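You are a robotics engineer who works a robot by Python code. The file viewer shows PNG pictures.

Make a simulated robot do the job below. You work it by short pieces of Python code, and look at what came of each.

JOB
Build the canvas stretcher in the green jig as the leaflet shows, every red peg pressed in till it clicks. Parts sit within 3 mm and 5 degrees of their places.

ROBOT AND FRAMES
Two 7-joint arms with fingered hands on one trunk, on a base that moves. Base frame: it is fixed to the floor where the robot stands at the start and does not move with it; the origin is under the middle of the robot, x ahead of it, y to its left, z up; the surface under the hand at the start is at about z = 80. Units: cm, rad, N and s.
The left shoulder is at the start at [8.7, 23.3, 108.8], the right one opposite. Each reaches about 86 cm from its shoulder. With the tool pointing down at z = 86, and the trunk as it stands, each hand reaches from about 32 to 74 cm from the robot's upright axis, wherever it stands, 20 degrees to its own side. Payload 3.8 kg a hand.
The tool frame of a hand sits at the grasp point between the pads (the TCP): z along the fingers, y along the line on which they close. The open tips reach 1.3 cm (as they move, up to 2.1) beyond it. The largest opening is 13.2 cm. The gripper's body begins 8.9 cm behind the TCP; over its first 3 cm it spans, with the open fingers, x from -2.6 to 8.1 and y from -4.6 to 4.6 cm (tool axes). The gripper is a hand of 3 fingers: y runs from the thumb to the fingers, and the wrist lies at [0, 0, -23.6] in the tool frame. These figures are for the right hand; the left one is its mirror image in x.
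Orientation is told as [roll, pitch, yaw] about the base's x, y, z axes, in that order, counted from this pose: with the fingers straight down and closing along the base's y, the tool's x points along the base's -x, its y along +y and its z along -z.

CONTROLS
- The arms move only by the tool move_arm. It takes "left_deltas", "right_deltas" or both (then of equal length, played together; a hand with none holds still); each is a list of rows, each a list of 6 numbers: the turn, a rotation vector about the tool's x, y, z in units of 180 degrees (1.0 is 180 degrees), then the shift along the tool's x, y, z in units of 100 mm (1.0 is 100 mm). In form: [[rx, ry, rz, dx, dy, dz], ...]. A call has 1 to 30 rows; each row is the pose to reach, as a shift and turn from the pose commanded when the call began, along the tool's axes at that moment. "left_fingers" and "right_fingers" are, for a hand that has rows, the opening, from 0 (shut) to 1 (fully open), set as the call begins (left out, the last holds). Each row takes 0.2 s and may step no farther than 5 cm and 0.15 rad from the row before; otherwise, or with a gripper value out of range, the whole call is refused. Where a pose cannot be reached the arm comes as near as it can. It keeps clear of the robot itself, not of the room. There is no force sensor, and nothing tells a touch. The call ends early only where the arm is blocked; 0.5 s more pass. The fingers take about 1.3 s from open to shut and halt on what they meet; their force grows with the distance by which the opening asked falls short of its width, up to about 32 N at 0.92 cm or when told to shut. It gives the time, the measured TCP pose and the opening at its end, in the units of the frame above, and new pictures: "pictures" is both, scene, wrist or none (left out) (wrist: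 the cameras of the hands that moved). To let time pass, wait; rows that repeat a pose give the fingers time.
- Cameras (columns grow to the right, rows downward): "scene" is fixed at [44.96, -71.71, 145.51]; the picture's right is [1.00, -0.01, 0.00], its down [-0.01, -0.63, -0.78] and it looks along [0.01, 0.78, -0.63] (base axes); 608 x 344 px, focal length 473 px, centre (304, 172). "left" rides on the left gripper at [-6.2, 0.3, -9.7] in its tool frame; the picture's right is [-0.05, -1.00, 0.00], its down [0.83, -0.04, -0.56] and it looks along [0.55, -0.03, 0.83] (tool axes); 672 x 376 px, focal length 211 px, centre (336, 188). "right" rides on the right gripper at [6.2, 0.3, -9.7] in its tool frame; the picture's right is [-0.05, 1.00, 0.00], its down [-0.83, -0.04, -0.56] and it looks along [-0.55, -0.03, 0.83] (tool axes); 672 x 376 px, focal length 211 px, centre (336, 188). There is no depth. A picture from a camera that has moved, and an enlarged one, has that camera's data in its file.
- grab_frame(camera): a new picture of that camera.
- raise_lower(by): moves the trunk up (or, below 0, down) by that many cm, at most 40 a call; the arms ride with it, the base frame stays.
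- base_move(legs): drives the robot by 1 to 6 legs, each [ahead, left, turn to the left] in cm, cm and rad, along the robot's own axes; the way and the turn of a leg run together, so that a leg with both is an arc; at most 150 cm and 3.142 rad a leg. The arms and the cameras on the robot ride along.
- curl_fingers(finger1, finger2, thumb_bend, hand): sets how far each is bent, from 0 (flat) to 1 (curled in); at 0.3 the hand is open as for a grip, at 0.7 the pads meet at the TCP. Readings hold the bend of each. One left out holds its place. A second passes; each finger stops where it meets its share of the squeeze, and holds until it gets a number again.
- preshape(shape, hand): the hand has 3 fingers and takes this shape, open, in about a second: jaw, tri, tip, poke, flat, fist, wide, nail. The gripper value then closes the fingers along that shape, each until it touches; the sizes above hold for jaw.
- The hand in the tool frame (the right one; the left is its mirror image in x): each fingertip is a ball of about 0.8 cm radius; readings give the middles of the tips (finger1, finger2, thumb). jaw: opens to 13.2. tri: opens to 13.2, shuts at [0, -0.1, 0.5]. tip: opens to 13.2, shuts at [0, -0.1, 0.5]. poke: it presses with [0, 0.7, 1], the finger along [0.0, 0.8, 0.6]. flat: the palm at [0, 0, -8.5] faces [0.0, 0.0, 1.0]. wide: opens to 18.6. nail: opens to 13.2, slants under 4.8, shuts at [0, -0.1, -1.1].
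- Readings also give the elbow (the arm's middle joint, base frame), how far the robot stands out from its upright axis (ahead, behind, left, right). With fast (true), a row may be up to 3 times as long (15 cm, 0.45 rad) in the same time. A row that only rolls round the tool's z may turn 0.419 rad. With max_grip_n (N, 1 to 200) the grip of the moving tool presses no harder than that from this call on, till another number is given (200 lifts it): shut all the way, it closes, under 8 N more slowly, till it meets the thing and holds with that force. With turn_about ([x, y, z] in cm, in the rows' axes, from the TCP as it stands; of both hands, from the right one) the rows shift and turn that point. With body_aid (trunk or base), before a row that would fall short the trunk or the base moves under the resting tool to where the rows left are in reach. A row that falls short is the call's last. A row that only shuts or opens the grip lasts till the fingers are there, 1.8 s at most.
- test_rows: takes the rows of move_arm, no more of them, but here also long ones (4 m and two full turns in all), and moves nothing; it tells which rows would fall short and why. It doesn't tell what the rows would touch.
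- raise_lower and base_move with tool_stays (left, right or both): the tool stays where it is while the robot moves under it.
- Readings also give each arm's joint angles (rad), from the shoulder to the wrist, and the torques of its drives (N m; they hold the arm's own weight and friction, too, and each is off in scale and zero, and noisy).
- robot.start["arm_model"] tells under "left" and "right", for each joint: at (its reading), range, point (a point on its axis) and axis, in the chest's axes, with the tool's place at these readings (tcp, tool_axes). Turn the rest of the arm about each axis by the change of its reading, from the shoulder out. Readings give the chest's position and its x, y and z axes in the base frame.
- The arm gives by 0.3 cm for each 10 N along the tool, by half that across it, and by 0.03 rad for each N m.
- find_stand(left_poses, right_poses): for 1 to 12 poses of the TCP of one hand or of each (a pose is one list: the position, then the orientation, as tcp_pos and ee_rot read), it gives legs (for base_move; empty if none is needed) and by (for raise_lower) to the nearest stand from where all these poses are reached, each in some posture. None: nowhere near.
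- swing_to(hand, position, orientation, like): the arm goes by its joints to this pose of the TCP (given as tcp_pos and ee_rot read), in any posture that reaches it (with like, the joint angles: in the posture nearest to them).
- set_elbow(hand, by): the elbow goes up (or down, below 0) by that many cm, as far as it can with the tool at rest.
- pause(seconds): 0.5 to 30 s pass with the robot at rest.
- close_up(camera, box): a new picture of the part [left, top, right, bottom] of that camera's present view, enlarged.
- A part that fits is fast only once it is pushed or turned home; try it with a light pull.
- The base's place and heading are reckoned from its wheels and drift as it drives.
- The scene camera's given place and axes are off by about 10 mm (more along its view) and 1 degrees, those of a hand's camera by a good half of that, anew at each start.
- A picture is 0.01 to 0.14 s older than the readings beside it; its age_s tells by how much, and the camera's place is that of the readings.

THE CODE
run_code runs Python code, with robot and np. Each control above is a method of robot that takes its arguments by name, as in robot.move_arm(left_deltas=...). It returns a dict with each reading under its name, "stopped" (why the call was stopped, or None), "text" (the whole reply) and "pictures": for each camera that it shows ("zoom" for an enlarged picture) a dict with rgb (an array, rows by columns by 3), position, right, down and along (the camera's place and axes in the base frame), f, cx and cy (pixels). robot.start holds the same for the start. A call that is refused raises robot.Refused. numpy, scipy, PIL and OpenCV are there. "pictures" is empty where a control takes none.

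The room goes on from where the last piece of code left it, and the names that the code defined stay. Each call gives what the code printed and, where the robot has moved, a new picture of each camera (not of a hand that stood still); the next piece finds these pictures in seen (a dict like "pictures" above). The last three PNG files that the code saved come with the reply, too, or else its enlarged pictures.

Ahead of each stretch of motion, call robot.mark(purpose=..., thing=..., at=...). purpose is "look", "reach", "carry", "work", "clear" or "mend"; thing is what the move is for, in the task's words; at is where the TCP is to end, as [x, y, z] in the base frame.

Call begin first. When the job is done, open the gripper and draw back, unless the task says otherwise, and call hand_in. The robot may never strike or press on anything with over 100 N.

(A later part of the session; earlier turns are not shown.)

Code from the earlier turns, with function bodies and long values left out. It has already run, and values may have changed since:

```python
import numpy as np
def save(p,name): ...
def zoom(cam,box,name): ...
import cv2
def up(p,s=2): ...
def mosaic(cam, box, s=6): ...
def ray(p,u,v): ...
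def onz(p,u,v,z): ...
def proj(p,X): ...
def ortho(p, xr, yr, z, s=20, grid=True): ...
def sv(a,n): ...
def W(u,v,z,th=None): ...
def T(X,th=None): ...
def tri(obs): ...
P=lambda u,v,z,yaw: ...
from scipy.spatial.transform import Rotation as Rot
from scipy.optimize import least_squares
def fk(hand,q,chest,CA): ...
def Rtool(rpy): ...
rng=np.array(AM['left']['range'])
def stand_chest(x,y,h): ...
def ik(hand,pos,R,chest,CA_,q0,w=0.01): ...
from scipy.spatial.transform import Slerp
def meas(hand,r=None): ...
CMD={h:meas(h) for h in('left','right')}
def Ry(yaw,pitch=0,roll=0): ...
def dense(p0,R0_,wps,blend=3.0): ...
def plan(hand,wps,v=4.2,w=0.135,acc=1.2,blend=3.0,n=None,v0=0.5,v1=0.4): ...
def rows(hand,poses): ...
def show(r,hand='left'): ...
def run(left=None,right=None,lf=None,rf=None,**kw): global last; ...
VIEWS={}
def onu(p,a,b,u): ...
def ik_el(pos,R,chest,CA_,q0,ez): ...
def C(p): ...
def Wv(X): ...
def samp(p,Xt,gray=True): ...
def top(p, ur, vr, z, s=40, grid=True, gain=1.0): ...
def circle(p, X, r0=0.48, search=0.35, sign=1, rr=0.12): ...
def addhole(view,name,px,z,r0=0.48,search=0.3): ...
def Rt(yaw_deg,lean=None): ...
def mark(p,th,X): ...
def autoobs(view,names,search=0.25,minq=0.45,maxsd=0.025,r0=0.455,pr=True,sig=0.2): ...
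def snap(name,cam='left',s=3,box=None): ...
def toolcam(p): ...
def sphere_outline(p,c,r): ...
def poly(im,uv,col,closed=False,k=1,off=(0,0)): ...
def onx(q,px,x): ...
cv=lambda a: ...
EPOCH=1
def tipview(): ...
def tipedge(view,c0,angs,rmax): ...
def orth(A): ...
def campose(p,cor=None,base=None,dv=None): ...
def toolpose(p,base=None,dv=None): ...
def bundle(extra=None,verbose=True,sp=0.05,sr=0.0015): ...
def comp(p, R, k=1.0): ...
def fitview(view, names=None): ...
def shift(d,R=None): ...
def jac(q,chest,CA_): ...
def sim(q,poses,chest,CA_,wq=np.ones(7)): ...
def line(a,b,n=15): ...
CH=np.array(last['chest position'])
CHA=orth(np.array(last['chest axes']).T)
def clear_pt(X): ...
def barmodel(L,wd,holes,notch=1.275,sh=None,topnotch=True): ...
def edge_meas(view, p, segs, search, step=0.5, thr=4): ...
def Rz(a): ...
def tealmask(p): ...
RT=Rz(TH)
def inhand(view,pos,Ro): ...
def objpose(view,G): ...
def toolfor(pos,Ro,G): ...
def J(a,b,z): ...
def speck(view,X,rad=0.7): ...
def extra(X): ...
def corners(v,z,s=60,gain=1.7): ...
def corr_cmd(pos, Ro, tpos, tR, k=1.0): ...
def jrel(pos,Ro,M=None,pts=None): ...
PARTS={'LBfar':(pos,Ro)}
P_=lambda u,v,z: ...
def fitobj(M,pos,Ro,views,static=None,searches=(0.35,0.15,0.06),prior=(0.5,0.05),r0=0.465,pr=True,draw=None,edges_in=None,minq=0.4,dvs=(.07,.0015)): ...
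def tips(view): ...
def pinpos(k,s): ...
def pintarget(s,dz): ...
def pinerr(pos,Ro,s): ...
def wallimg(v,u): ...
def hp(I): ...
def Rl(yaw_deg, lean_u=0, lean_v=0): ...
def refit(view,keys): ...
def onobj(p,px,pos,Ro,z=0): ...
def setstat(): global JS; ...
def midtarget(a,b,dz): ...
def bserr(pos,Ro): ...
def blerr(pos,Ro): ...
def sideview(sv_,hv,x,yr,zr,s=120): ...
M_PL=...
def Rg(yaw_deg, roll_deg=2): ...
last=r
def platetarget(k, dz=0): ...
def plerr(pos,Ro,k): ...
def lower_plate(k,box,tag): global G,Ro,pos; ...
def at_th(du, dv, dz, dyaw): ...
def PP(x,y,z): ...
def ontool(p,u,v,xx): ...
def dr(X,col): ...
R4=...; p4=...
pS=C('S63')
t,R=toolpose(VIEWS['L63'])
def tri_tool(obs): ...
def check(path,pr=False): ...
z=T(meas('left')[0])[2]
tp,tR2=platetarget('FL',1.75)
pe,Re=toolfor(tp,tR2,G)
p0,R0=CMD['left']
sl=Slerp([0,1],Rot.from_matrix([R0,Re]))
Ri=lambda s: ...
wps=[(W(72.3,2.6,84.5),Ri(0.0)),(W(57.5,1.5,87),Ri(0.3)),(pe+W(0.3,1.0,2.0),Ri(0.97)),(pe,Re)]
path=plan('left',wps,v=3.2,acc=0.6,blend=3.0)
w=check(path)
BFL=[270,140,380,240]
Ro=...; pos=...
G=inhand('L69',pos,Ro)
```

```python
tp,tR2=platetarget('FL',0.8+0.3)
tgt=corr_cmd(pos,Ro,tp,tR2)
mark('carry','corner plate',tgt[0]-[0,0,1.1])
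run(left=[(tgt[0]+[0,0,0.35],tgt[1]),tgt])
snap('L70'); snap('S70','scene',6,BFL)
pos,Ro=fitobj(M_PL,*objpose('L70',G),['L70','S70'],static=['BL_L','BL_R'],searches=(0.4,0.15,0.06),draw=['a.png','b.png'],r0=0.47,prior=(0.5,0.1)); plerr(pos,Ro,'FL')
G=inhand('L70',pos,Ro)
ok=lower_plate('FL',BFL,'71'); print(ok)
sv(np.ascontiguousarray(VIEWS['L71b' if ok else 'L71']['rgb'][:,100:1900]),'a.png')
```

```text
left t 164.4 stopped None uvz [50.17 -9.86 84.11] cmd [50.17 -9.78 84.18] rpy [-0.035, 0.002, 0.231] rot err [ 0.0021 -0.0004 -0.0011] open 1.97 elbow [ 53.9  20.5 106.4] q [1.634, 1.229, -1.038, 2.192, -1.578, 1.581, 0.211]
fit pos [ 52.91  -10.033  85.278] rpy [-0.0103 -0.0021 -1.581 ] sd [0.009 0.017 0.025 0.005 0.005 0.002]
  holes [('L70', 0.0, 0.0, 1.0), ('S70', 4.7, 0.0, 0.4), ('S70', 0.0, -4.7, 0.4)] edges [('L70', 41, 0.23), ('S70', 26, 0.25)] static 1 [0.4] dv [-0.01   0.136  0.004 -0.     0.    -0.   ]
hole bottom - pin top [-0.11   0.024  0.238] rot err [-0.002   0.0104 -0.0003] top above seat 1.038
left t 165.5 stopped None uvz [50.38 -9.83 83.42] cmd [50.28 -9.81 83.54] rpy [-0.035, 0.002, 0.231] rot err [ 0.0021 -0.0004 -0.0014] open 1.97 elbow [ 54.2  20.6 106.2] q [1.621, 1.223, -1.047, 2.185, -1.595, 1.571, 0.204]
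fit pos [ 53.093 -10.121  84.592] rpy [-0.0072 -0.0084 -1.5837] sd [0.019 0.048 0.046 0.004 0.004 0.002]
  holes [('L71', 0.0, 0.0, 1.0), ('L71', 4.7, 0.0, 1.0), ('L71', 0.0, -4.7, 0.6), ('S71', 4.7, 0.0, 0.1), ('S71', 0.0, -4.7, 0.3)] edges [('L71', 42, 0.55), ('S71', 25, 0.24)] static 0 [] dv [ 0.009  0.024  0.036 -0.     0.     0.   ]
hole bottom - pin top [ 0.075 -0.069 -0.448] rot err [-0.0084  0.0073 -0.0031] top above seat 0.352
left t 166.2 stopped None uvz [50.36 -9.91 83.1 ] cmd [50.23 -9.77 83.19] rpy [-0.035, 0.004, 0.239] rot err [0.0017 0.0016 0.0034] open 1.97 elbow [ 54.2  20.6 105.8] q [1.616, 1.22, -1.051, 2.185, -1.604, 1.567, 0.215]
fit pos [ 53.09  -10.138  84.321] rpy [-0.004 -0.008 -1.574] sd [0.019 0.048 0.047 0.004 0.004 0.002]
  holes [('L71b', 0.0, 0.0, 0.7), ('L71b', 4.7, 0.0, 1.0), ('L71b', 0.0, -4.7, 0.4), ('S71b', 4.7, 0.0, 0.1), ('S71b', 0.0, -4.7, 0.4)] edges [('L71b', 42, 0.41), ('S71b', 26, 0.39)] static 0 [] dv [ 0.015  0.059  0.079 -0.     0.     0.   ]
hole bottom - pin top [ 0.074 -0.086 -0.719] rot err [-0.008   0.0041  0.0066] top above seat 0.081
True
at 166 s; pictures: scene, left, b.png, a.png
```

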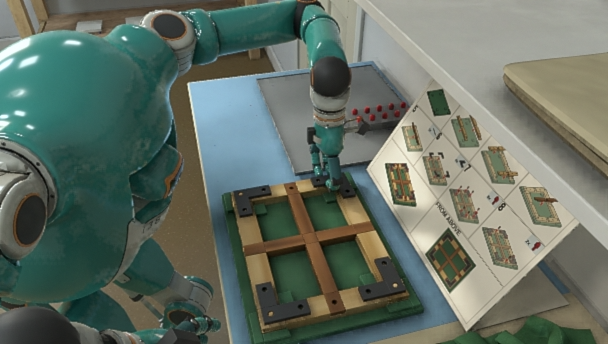

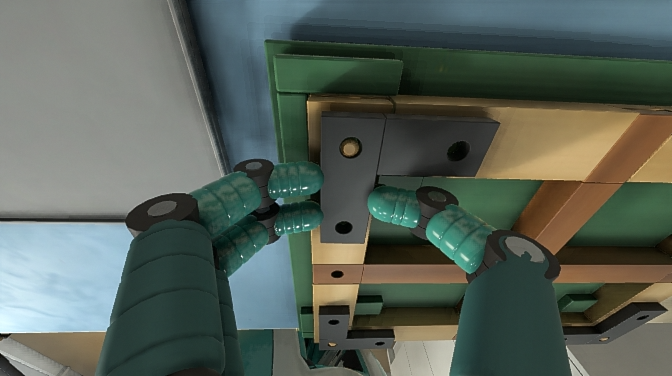

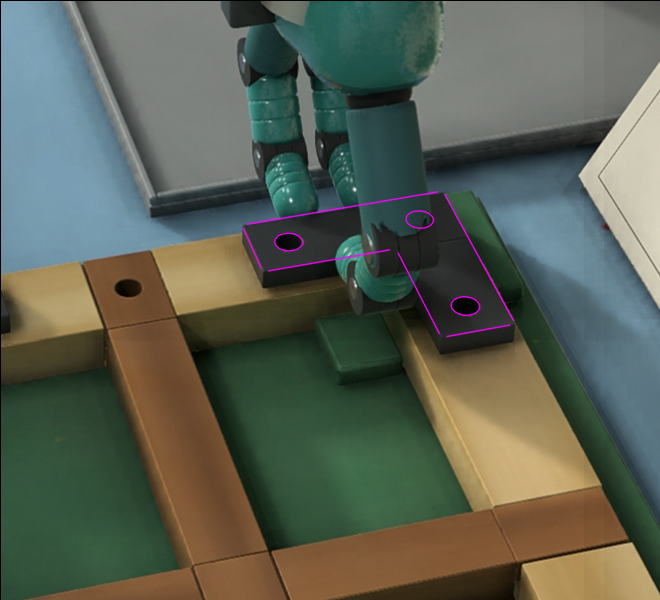

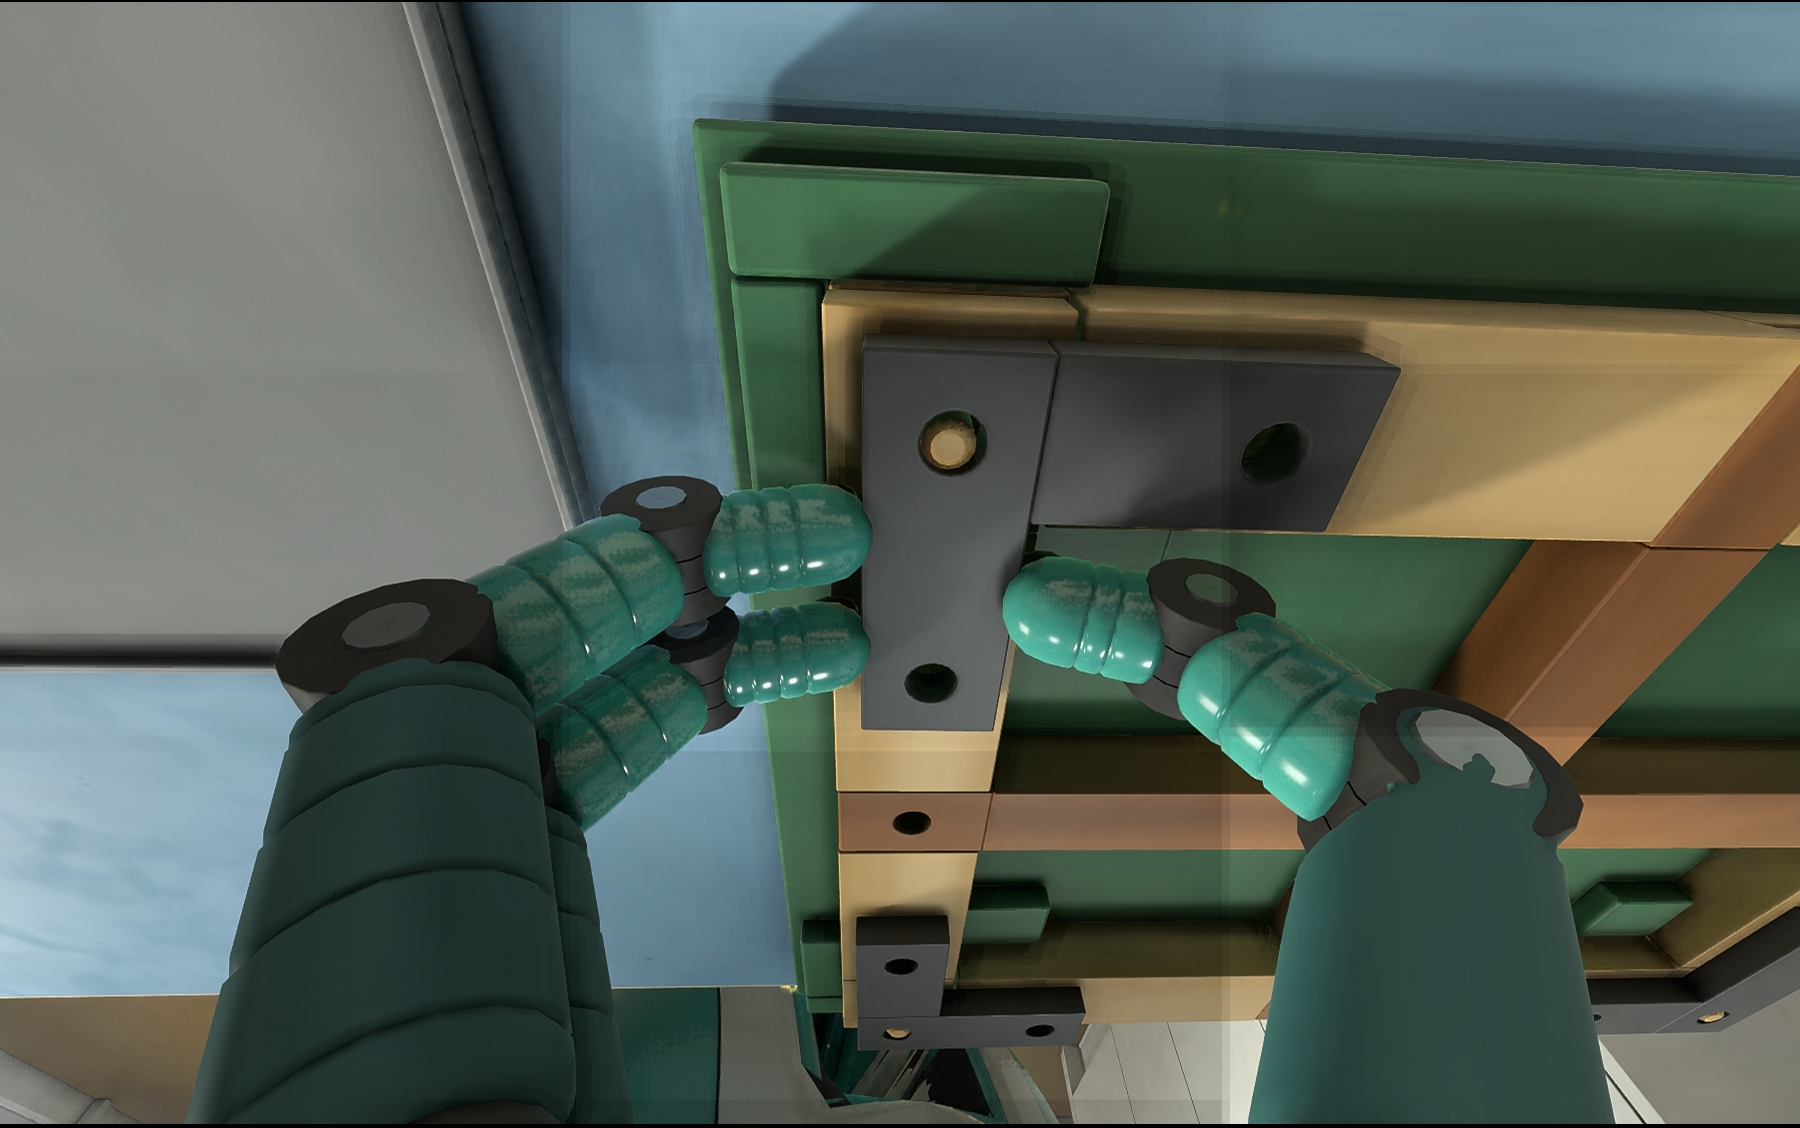

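```python
pc,Rc=CMD['left']; Rn=Rot.from_rotvec([0,0,-0.004]).as_matrix()@Rc
path=[shift((-0.08,0.1,-0.03),Rn),shift((-0.08,0.1,-0.08),Rn)]
mark('carry','corner plate',path[-1][0]); run(left=path)
snap('L72'); snap('S72','scene',6,BFL)
pos,Ro=fitobj(M_PL,pos,Ro,['L72','S72'],static=['BL_L','BL_R'],searches=(0.3,0.15,0.06),draw=[None,None],r0=0.47,prior=(0.5,0.1)); plerr(pos,Ro,'FL')
snap('SP','scene',6,[335,85,425,145]); im=VIEWS['SP']['rgb']; sv(cv2.resize(im,None,fx=3,fy=3,interpolation=cv2.INTER_CUBIC),'a.png')
snap('SLf','scene',6,[400,130,580,290]); save(VIEWS['SLf'],'b.png')
```

```text
left t 166.7 stopped None uvz [50.14 -9.83 83.03] cmd [50.15 -9.67 83.11] rpy [-0.034, 0.003, 0.231] rot err [ 0.0029  0.0008 -0.0006] open 1.96 elbow [ 54.1  20.4 105.8] q [1.614, 1.223, -1.049, 2.189, -1.604, 1.566, 0.208]
fit pos [53.025 -9.995 84.272] rpy [ 0.0037  0.001  -1.5804] sd [0.008 0.016 0.023 0.004 0.004 0.002]
  holes [('L72', 0.0, 0.0, 0.9), ('L72', 4.7, 0.0, 1.4), ('L72', 0.0, -4.7, 0.4), ('S72', 4.7, 0.0, 0.5), ('S72', 0.0, -4.7, 0.4)] edges [('L72', 41, 0.33), ('S72', 26, 0.25)] static 1 [0.4] dv [ 0.144  0.183  0.066 -0.    -0.     0.   ]
hole bottom - pin top [ 0.016  0.065 -0.768] rot err [ 0.0009 -0.0037  0.0002] top above seat 0.032
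at 167 s; pictures: scene, a.png, b.png
```

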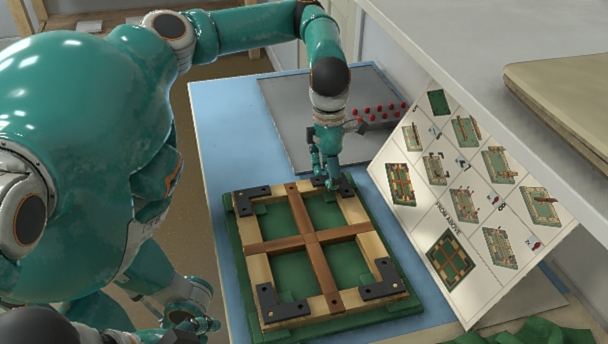

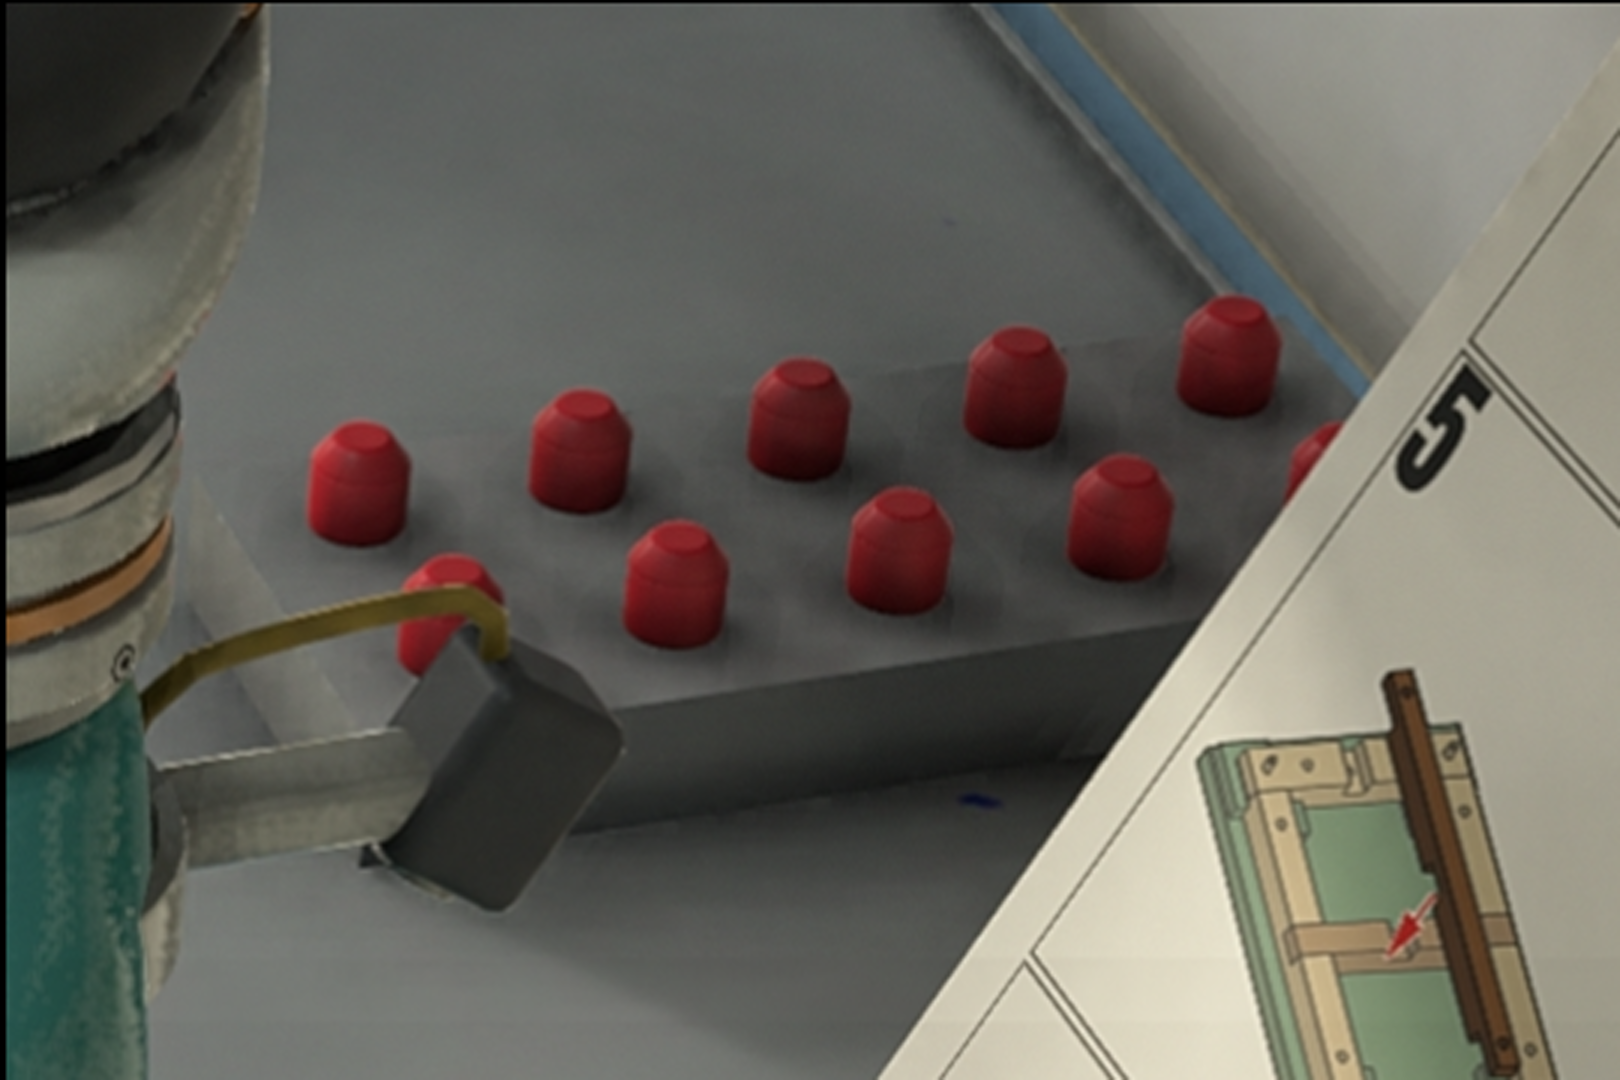

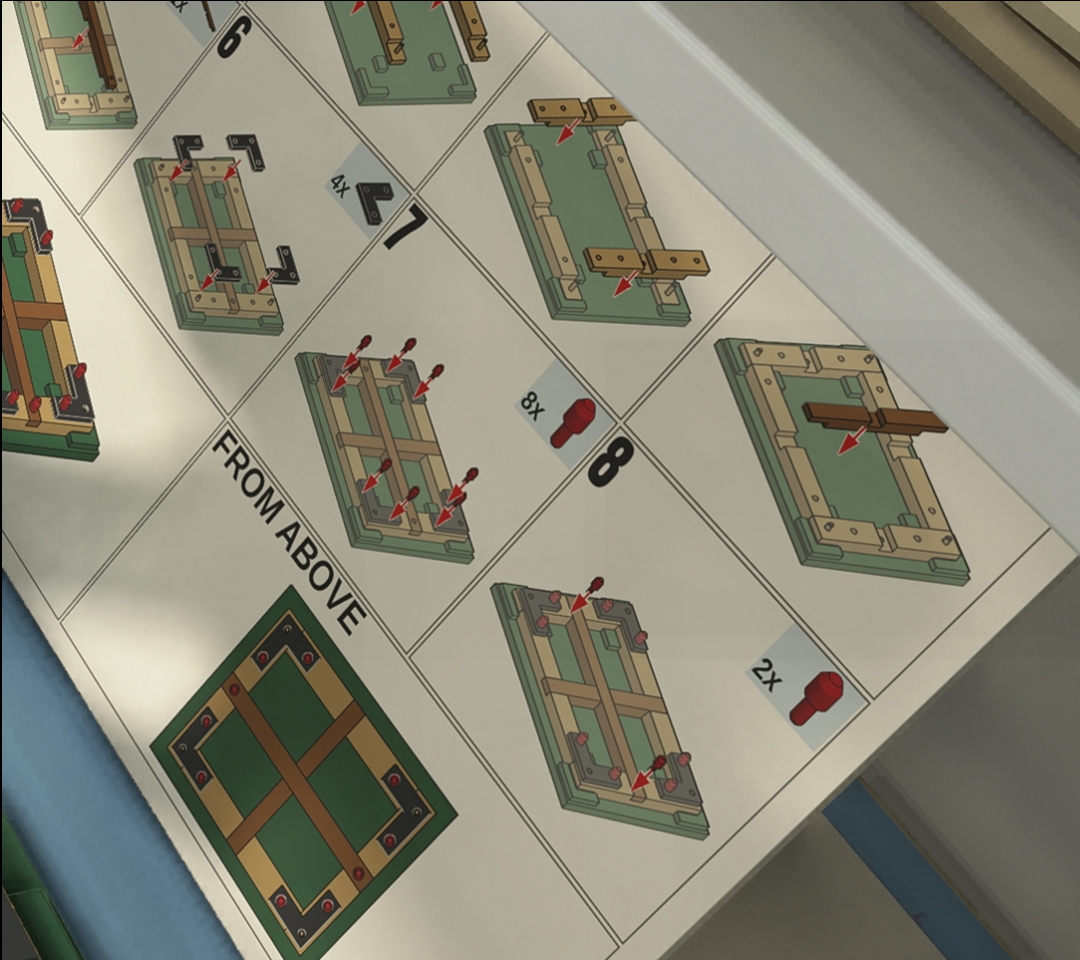

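```python
from scipy.spatial import ConvexHull
from scipy.ndimage import map_coordinates
PARTS['PFL']=(pos,Ro)
PD=dict(rh=0.75,h1=1.2,h2=1.8,rt=0.42,rs=0.4,L=1.8,c=0.25,rc=0.28)
_t=np.linspace(0,2*np.pi,48,endpoint=False); _c=np.stack([np.cos(_t),np.sin(_t)],1)
def peg_pts(P,ax,D,part):
    ax=ax/np.linalg.norm(ax); e1=np.cross([0,1,0],ax); e1/=np.linalg.norm(e1); e2=np.cross(ax,e1)
    prof=[(D['rh'],0),(D['rh'],D['h1']),(D['rt'],D['h2'])] if part==0 else [(D['rs'],0),(D['rs'],-D['L']+D['c']),(D['rc'],-D['L'])]
    return np.concatenate([P+z*ax+r*(_c[:,:1]*e1+_c[:,1:]*e2) for r,z in prof])
def pjc(v,cam,X):
    o,A=cam; Y=(Wv(X)-o)@A; p=VIEWS[v]
    return np.stack([p['cx']+p['f']*Y[...,0]/Y[...,2],p['cy']+p['f']*Y[...,1]/Y[...,2]],-1)
def redness(v):
    p=VIEWS[v]
    if 'red' not in p:
        a=cv2.GaussianBlur(p['rgb'].astype(np.float32),(0,0),0.8); p['sm']=a; p['red']=(a[...,0]-a[...,1])/(a[...,0]+a[...,1]+8)
    return p['red'],p['sm']
def peg_edges(v,P,ax,D,srch,parts=(0,),step=None):
    p=VIEWS[v]; cam=campose(p); red,sm=redness(v); H,Wd=red.shape; out=[]
    dep=(Wv(P)-cam[0])@cam[1][:,2]
    if dep<2: return out
    k=p['f']/dep; S=max(srch*k,3.0); m=2.5
    for part in parts:
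        uv=pjc(v,cam,peg_pts(P,ax,D,part)); h=ConvexHull(uv); Q=uv[np.r_[h.vertices,h.vertices[0]]]
        dl=np.r_[0,np.cumsum(np.linalg.norm(np.diff(Q,axis=0),axis=1))]; ss=np.linspace(0,dl[-1],60,endpoint=False); E=[]
        for s in ss:
            i=min(np.searchsorted(dl,s,'right')-1,len(Q)-2); d=(Q[i+1]-Q[i])/(dl[i+1]-dl[i]); x=Q[i]+d*(s-dl[i]); n=np.array([d[1],-d[0]])
            tt=np.arange(-S-m-1,S+m+1,0.25); Y=x+tt[:,None]*n
            if Y[:,0].min()<3 or Y[:,1].min()<3 or Y[:,0].max()>Wd-4 or Y[:,1].max()>H-4: continue
            r=map_coordinates(red,[Y[:,1],Y[:,0]],order=1); cr=np.where((r[:-1]>0.3)&(r[1:]<=0.3))[0]; cr=cr[(cr>=m*4)&(cr<len(tt)-m*4-1)]
            if not len(cr): continue
            j=cr[np.argmin(abs(tt[cr]))]; col=np.stack([map_coordinates(sm[...,c],[Y[:,1],Y[:,0]],order=1) for c in range(3)],1)
            ci,co=col[j-int(m*4)],col[j+int(m*4)]
            if (co[1]-co[0])/(co[0]+co[1]+8)>0.17 and co[2]>co[0]*1.25: continue   # a finger in front
            w=np.array([1,-1,0.]); a=(col[j-int(m*4):j+int(m*4)+1]-co)@w/((ci-co)@w+1e-6); c2=np.where((a[:-1]>0.5)&(a[1:]<=0.5))[0]
            if not len(c2): continue
            q=c2[0]; E.append(x+n*(tt[j-int(m*4)+q]+0.25*(a[q]-0.5)/(a[q]-a[q+1])))
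        if len(E)>3: out.append((v,part,np.array(E),k))
    return out
def peg_res(E,cam,P,ax,D):
    v,part,X,k=E; h=ConvexHull(pjc(v,cam,peg_pts(P,ax,D,part))); return (X@h.equations[:,:2].T+h.equations[:,2]).max(1)
def peg_draw(v,pegs,D,parts=(0,),EE=(),box=None,k=1,gain=1):
    p=VIEWS[v]; cam=campose(p); im=p['rgb']; x0=y0=0
    if box is not None: x0,y0=max(int(box[0]),0),max(int(box[1]),0); im=im[y0:int(box[3]),x0:int(box[2])]
    im=np.ascontiguousarray(cv2.resize(np.clip(im.astype(float)*gain,0,255).astype(np.uint8),None,fx=k,fy=k,interpolation=cv2.INTER_CUBIC))
    f=lambda uv:(uv-[x0,y0]+0.5)*k-0.5
    for P,ax in pegs:
        if (Wv(P)-cam[0])@cam[1][:,2]<2: continue
        for part in parts:
            uv=pjc(v,cam,peg_pts(P,ax,D,part)); h=ConvexHull(uv); poly(im,f(uv[np.r_[h.vertices,h.vertices[0]]]),(255,255,0))
    for e in EE:
        if e[0]==v:
            for x in f(e[2]): cv2.circle(im,(int(round(x[0])),int(round(x[1]))),1,(0,255,255),-1)
    return im,f
UP=np.array([0,0,1.])
p=C('SP'); g=[(452,572),(680,538),(904,504),(1127,471),(1338,440),(362,438),(584,407),(804,376),(1021,343),(1234,311)]
PEG=[T(onz(p,x/3,y/3,84.5))-[0,0,1.8] for x,y in g]; print(np.round(PEG,2))
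print(rng)
print([k for k in VIEWS if k[0]=='L'][-40:])
for v in VIEWS:
    if VIEWS[v]['cam']=='left' and VIEWS[v]['ep']==EPOCH:
        q=C(v); n=0
        for P in PEG:
            X=Wv(P+[0,0,1]); uv=proj(q,X); d=(X-q['position'])@q['along']
            if d>2 and 0<uv[0]<q['rgb'].shape[1] and 0<uv[1]<q['rgb'].shape[0]: n+=1
        if n: print(v,n,T(q['position']).round(1))
```

```text
[[65.14 10.02 82.7 ]
 [68.44 10.01 82.7 ]
 [71.73 10.02 82.7 ]
 [75.03 10.   82.7 ]
 [78.18  9.99 82.7 ]
 [65.17 13.57 82.7 ]
 [68.43 13.54 82.7 ]
 [71.71 13.5  82.7 ]
 [75.   13.53 82.7 ]
 [78.27 13.55 82.7 ]]
[[-1.15192  2.96706]
 [-0.40143  2.56563]
 [-2.56563  2.56563]
 [ 0.03491  2.51327]
 [-2.86234  2.86234]
 [-2.00713  2.00713]
 [-3.00197  3.00197]]
['L36', 'L37', 'L38', 'L39', 'L40', 'L41', 'L42', 'L42z', 'L43', 'L44', 'L45', 'L46', 'L47', 'L48', 'L49', 'L50', 'L51', 'L52', 'L53', 'L54', 'L54b', 'L55', 'L56', 'L57', 'L58', 'L59', 'L60', 'L61', 'L62', 'L63', 'L64', 'L64b', 'L65', 'L66', 'L68', 'L69', 'L70', 'L71', 'L71b', 'L72']
L3 10 [59.5 34.4 97.6]
L4 10 [59.7 35.3 93.6]
L5 10 [59.7 35.5 92. ]
L9 10 [54.7 31.  94.1]
L10 10 [56.5 31.  93.3]
L11 10 [55.6 33.9 92. ]
L14 10 [65.3 38.6 93.7]
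L15 10 [65.3 38.6 92. ]
L19 10 [71.3 38.5 93.8]
L20 10 [71.2 38.7 92.1]
L25 10 [76.  38.3 93.6]
L26 10 [75.9 38.2 91.9]
L31 10 [50.1 35.3 93.8]
L32 10 [50.  35.2 91.9]
L51 1 [56.8  8.9 91.7]
L52 1 [56.9  9.2 90.9]
L55 3 [68.2  8.5 91.4]
L56 3 [68.3  8.4 91.4]
L57 3 [66.9  9.  90.6]
L58 2 [67.4  8.8 90.3]
L59 1 [66.6  8.9 90.2]
L60 1 [66.3  9.1 90. ]
L61 1 [66.1  9.1 90. ]
at 167 s; pictures: none, as the robot has not moved
```

```python
# start height from the block's corner seen in L57 and the scene
Xb,e=tri([(C('L57'),710,124),(C('L60'),775,210),(C('L59'),730,127),(C('S56'),602,399)]); print(T(Xb),e)
zb=T(Xb)[2]
PEG=[T(onz(C('SP'),x/3,y/3,zb+1.8))-[0,0,1.8] for x,y in g]; print(np.round(PEG,2))
ims=[peg_draw(v,[(P,UP) for P in PEG],PD)[0] for v in('L26','L56')]
sv(np.ascontiguousarray(ims[0][:,200:1900]),'a.png'); sv(np.ascontiguousarray(ims[1][:400,900:]),'b.png')
sv(peg_draw('SP',[(P,UP) for P in PEG],PD,k=3)[0],'c.png')
```

```text
[63.62731494  8.78199794 82.71440582] [array([ 2.2, -4.3]), array([-3.4, -2. ]), array([-2.7,  4.7]), array([0.9, 0.3])]
[[65.14 10.   82.71]
 [68.43  9.99 82.71]
 [71.72 10.   82.71]
 [75.01  9.98 82.71]
 [78.17  9.96 82.71]
 [65.16 13.55 82.71]
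 [68.42 13.51 82.71]
 [71.7  13.48 82.71]
 [74.99 13.51 82.71]
 [78.25 13.53 82.71]]
at 167 s; pictures: a.png, b.png, c.png
```

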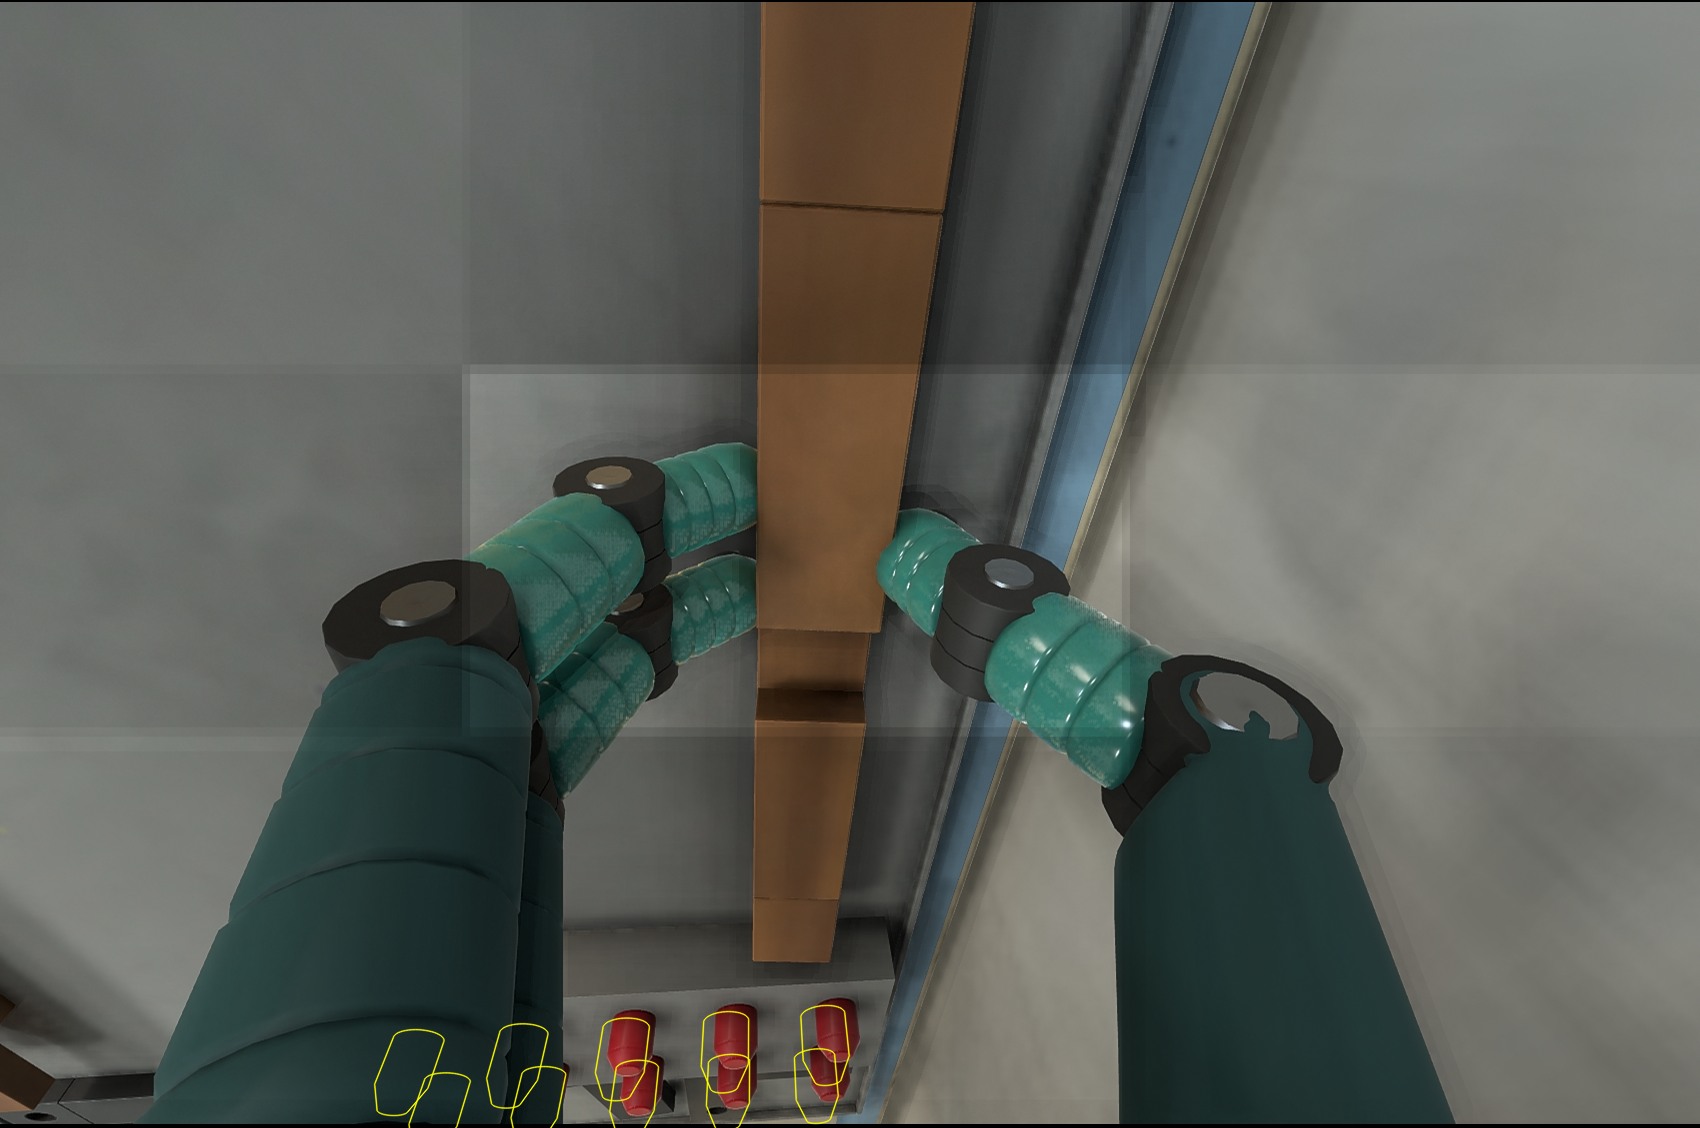

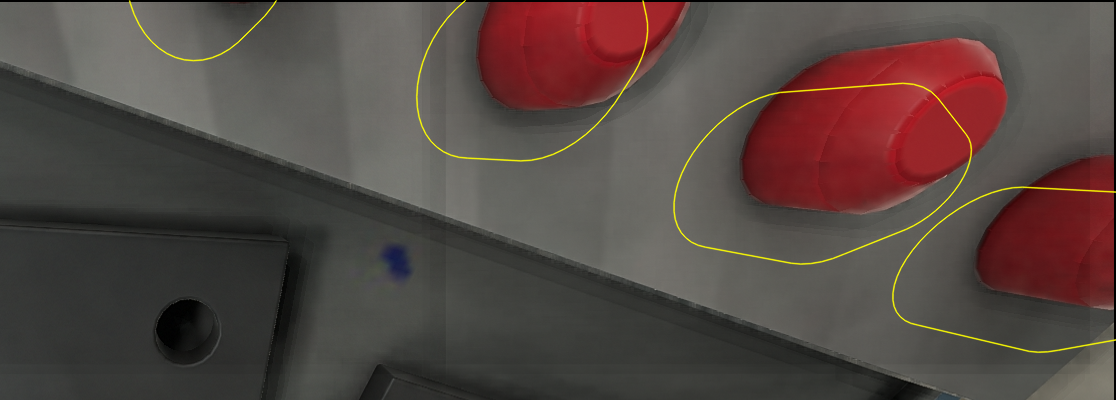

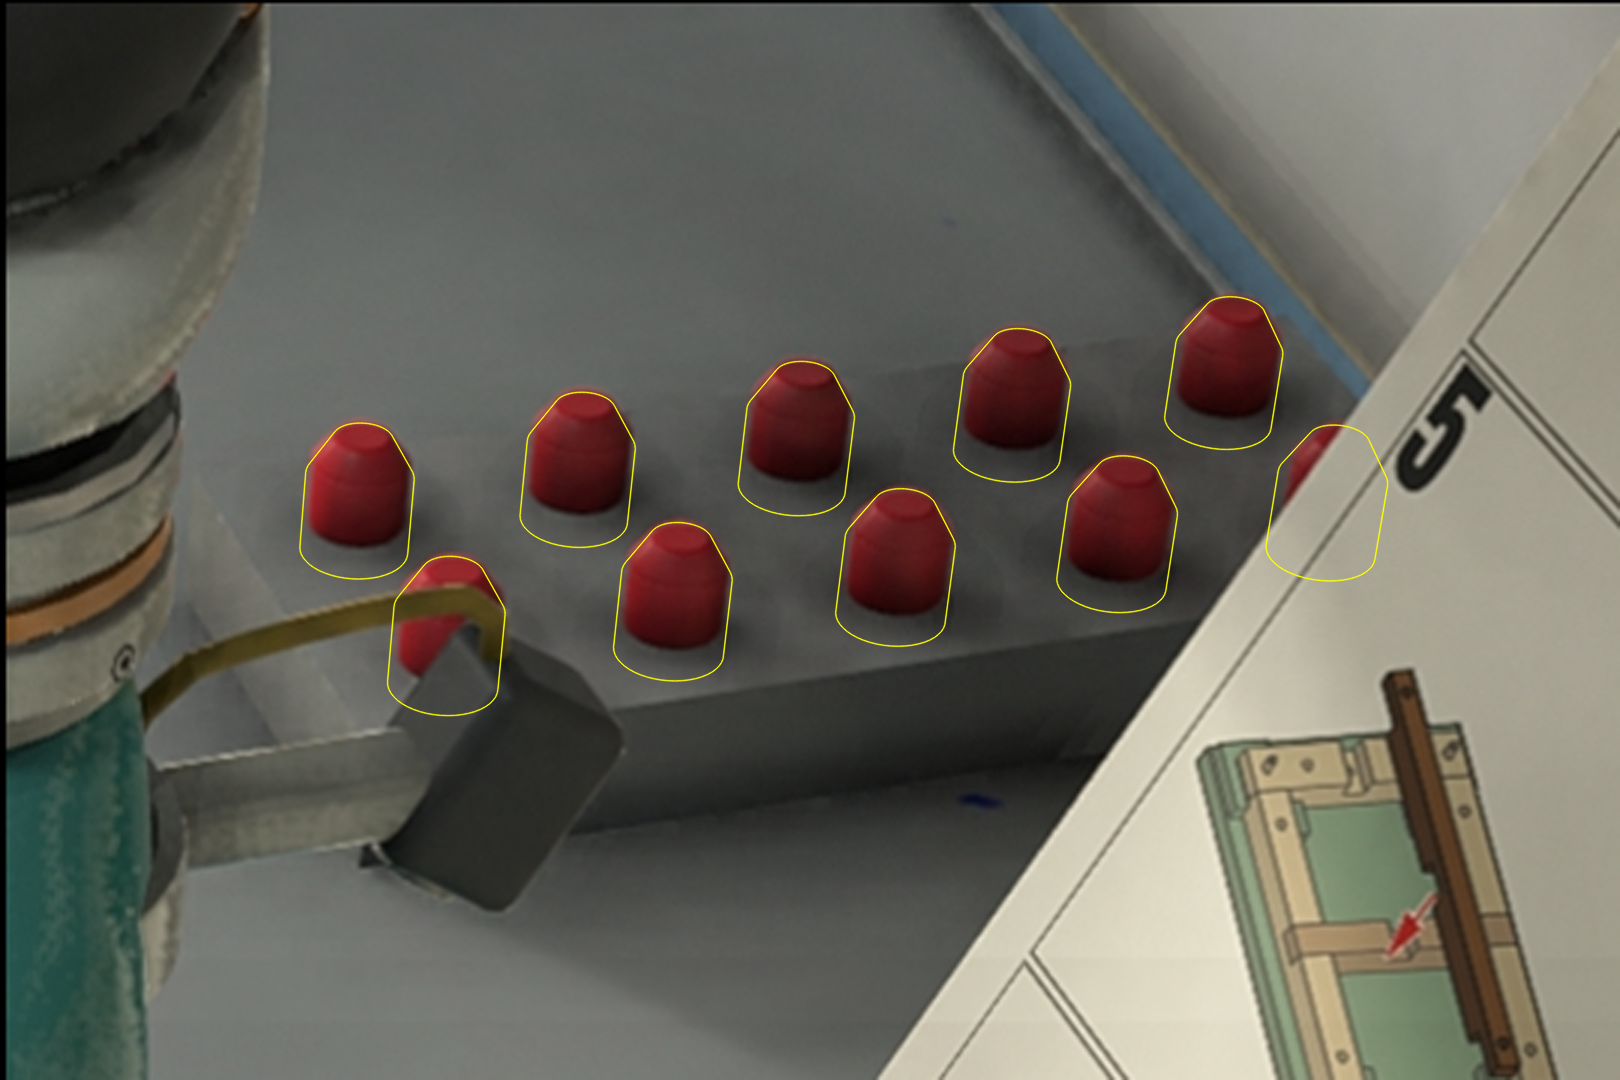

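```python
PD.update(rh=0.69,h1=0.8,h2=1.3,rt=0.4)
PEG=[T(onz(C('SP'),x/3,y/3,zb+1.3))-[0,0,1.3] for x,y in g]; PEG[4]=2*PEG[3]-PEG[2]; PEG[0]=2*PEG[1]-PEG[2]
def fit_block(views,searches=(0.3,0.15,0.08,0.05),idx=range(10),dims=True):
    global PEG
    hv=[v for v in views if VIEWS[v]['cam']!='scene']; keys=['rh','h1','h2','rt']; P0=np.array(PEG)
    for s in searches:
        EE=[(i,e) for i in idx for v in views for e in peg_edges(v,PEG[i],UP,PD,s)]
        def f(x,parts=False):
            D=dict(PD); D.update(zip(keys,x[21:25])); cam={v:campose(VIEWS[v],dv=np.r_[x[25+3*hv.index(v):][:3],0,0,0] if v in hv else None) for v in views}
            r=[peg_res(e,cam[e[0]],np.r_[x[2*i:2*i+2],x[20]],UP,D) for i,e in EE]
            if parts: return r
            r=np.concatenate([a/(1.5 if e[0] in hv else 0.7) for a,(i,e) in zip(r,EE)])
            return np.r_[np.sign(r)*np.sqrt(np.log1p(r**2)),(x[:20]-P0[:,:2].ravel())/0.5,(x[21:25]-[PD[k] for k in keys])/(0.3 if dims else 0.001),x[25:]/0.07]
        x=np.r_[np.array(PEG)[:,:2].ravel(),PEG[0][2],[PD[k] for k in keys],np.concatenate([VIEWS[v].get('dv',np.zeros(6))[:3] for v in hv])]
        x=least_squares(f,x,max_nfev=12).x
        PEG=[np.r_[x[2*i:2*i+2],x[20]] for i in range(10)]; PD.update(zip(keys,map(float,x[21:25])))
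        for j,v in enumerate(hv): VIEWS[v]['dv']=np.r_[x[25+3*j:][:3],0,0,0]
    print(np.round(PEG,2),{k:round(v,3) for k,v in PD.items()},x[25:].round(2)); print([(i,e[0],len(r),float(np.median(abs(r)).round(2))) for (i,e),r in zip(EE,f(x,True))]); return [e for i,e in EE]
EE=fit_block(['SP','S56','L56','L57','L58'])
sv(np.ascontiguousarray(peg_draw('L56',[(P,UP) for P in PEG],PD,EE=EE)[0][:400,900:]),'b.png')
sv(peg_draw('SP',[(P,UP) for P in PEG],PD,k=3,EE=EE)[0],'c.png')
```

```text
[[65.41 10.61 82.79]
 [68.71 10.6  82.79]
 [72.02 10.59 82.79]
 [75.32 10.59 82.79]
 [78.6  10.58 82.79]
 [65.41 14.21 82.79]
 [68.71 14.2  82.79]
 [72.01 14.18 82.79]
 [75.32 14.17 82.79]
 [78.62 14.17 82.79]] {'rh': 0.679, 'h1': 0.877, 'h2': 1.316, 'rt': 0.437, 'rs': 0.4, 'L': 1.8, 'c': 0.25, 'rc': 0.28} [-0.    0.11 -0.01 -0.1  -0.03 -0.03 -0.1   0.01  0.09]
[(0, 'SP', 32, 0.17), (0, 'S56', 60, 0.14), (1, 'SP', 60, 0.11), (1, 'L57', 15, 0.34), (1, 'L58', 10, 0.69), (2, 'SP', 60, 0.16), (2, 'L56', 30, 1.11), (2, 'L57', 26, 0.88), (2, 'L58', 29, 1.2), (3, 'SP', 60, 0.14), (3, 'S56', 40, 0.23), (3, 'L56', 60, 0.59), (3, 'L57', 18, 0.93), (3, 'L58', 28, 1.22), (4, 'SP', 15, 0.28), (4, 'L56', 27, 0.58), (5, 'SP', 60, 0.12), (5, 'S56', 60, 0.08), (6, 'SP', 60, 0.16), (6, 'S56', 60, 0.19), (7, 'SP', 60, 0.14), (8, 'SP', 60, 0.11), (9, 'SP', 60, 0.13)]
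at 167 s; pictures: b.png, c.png
```

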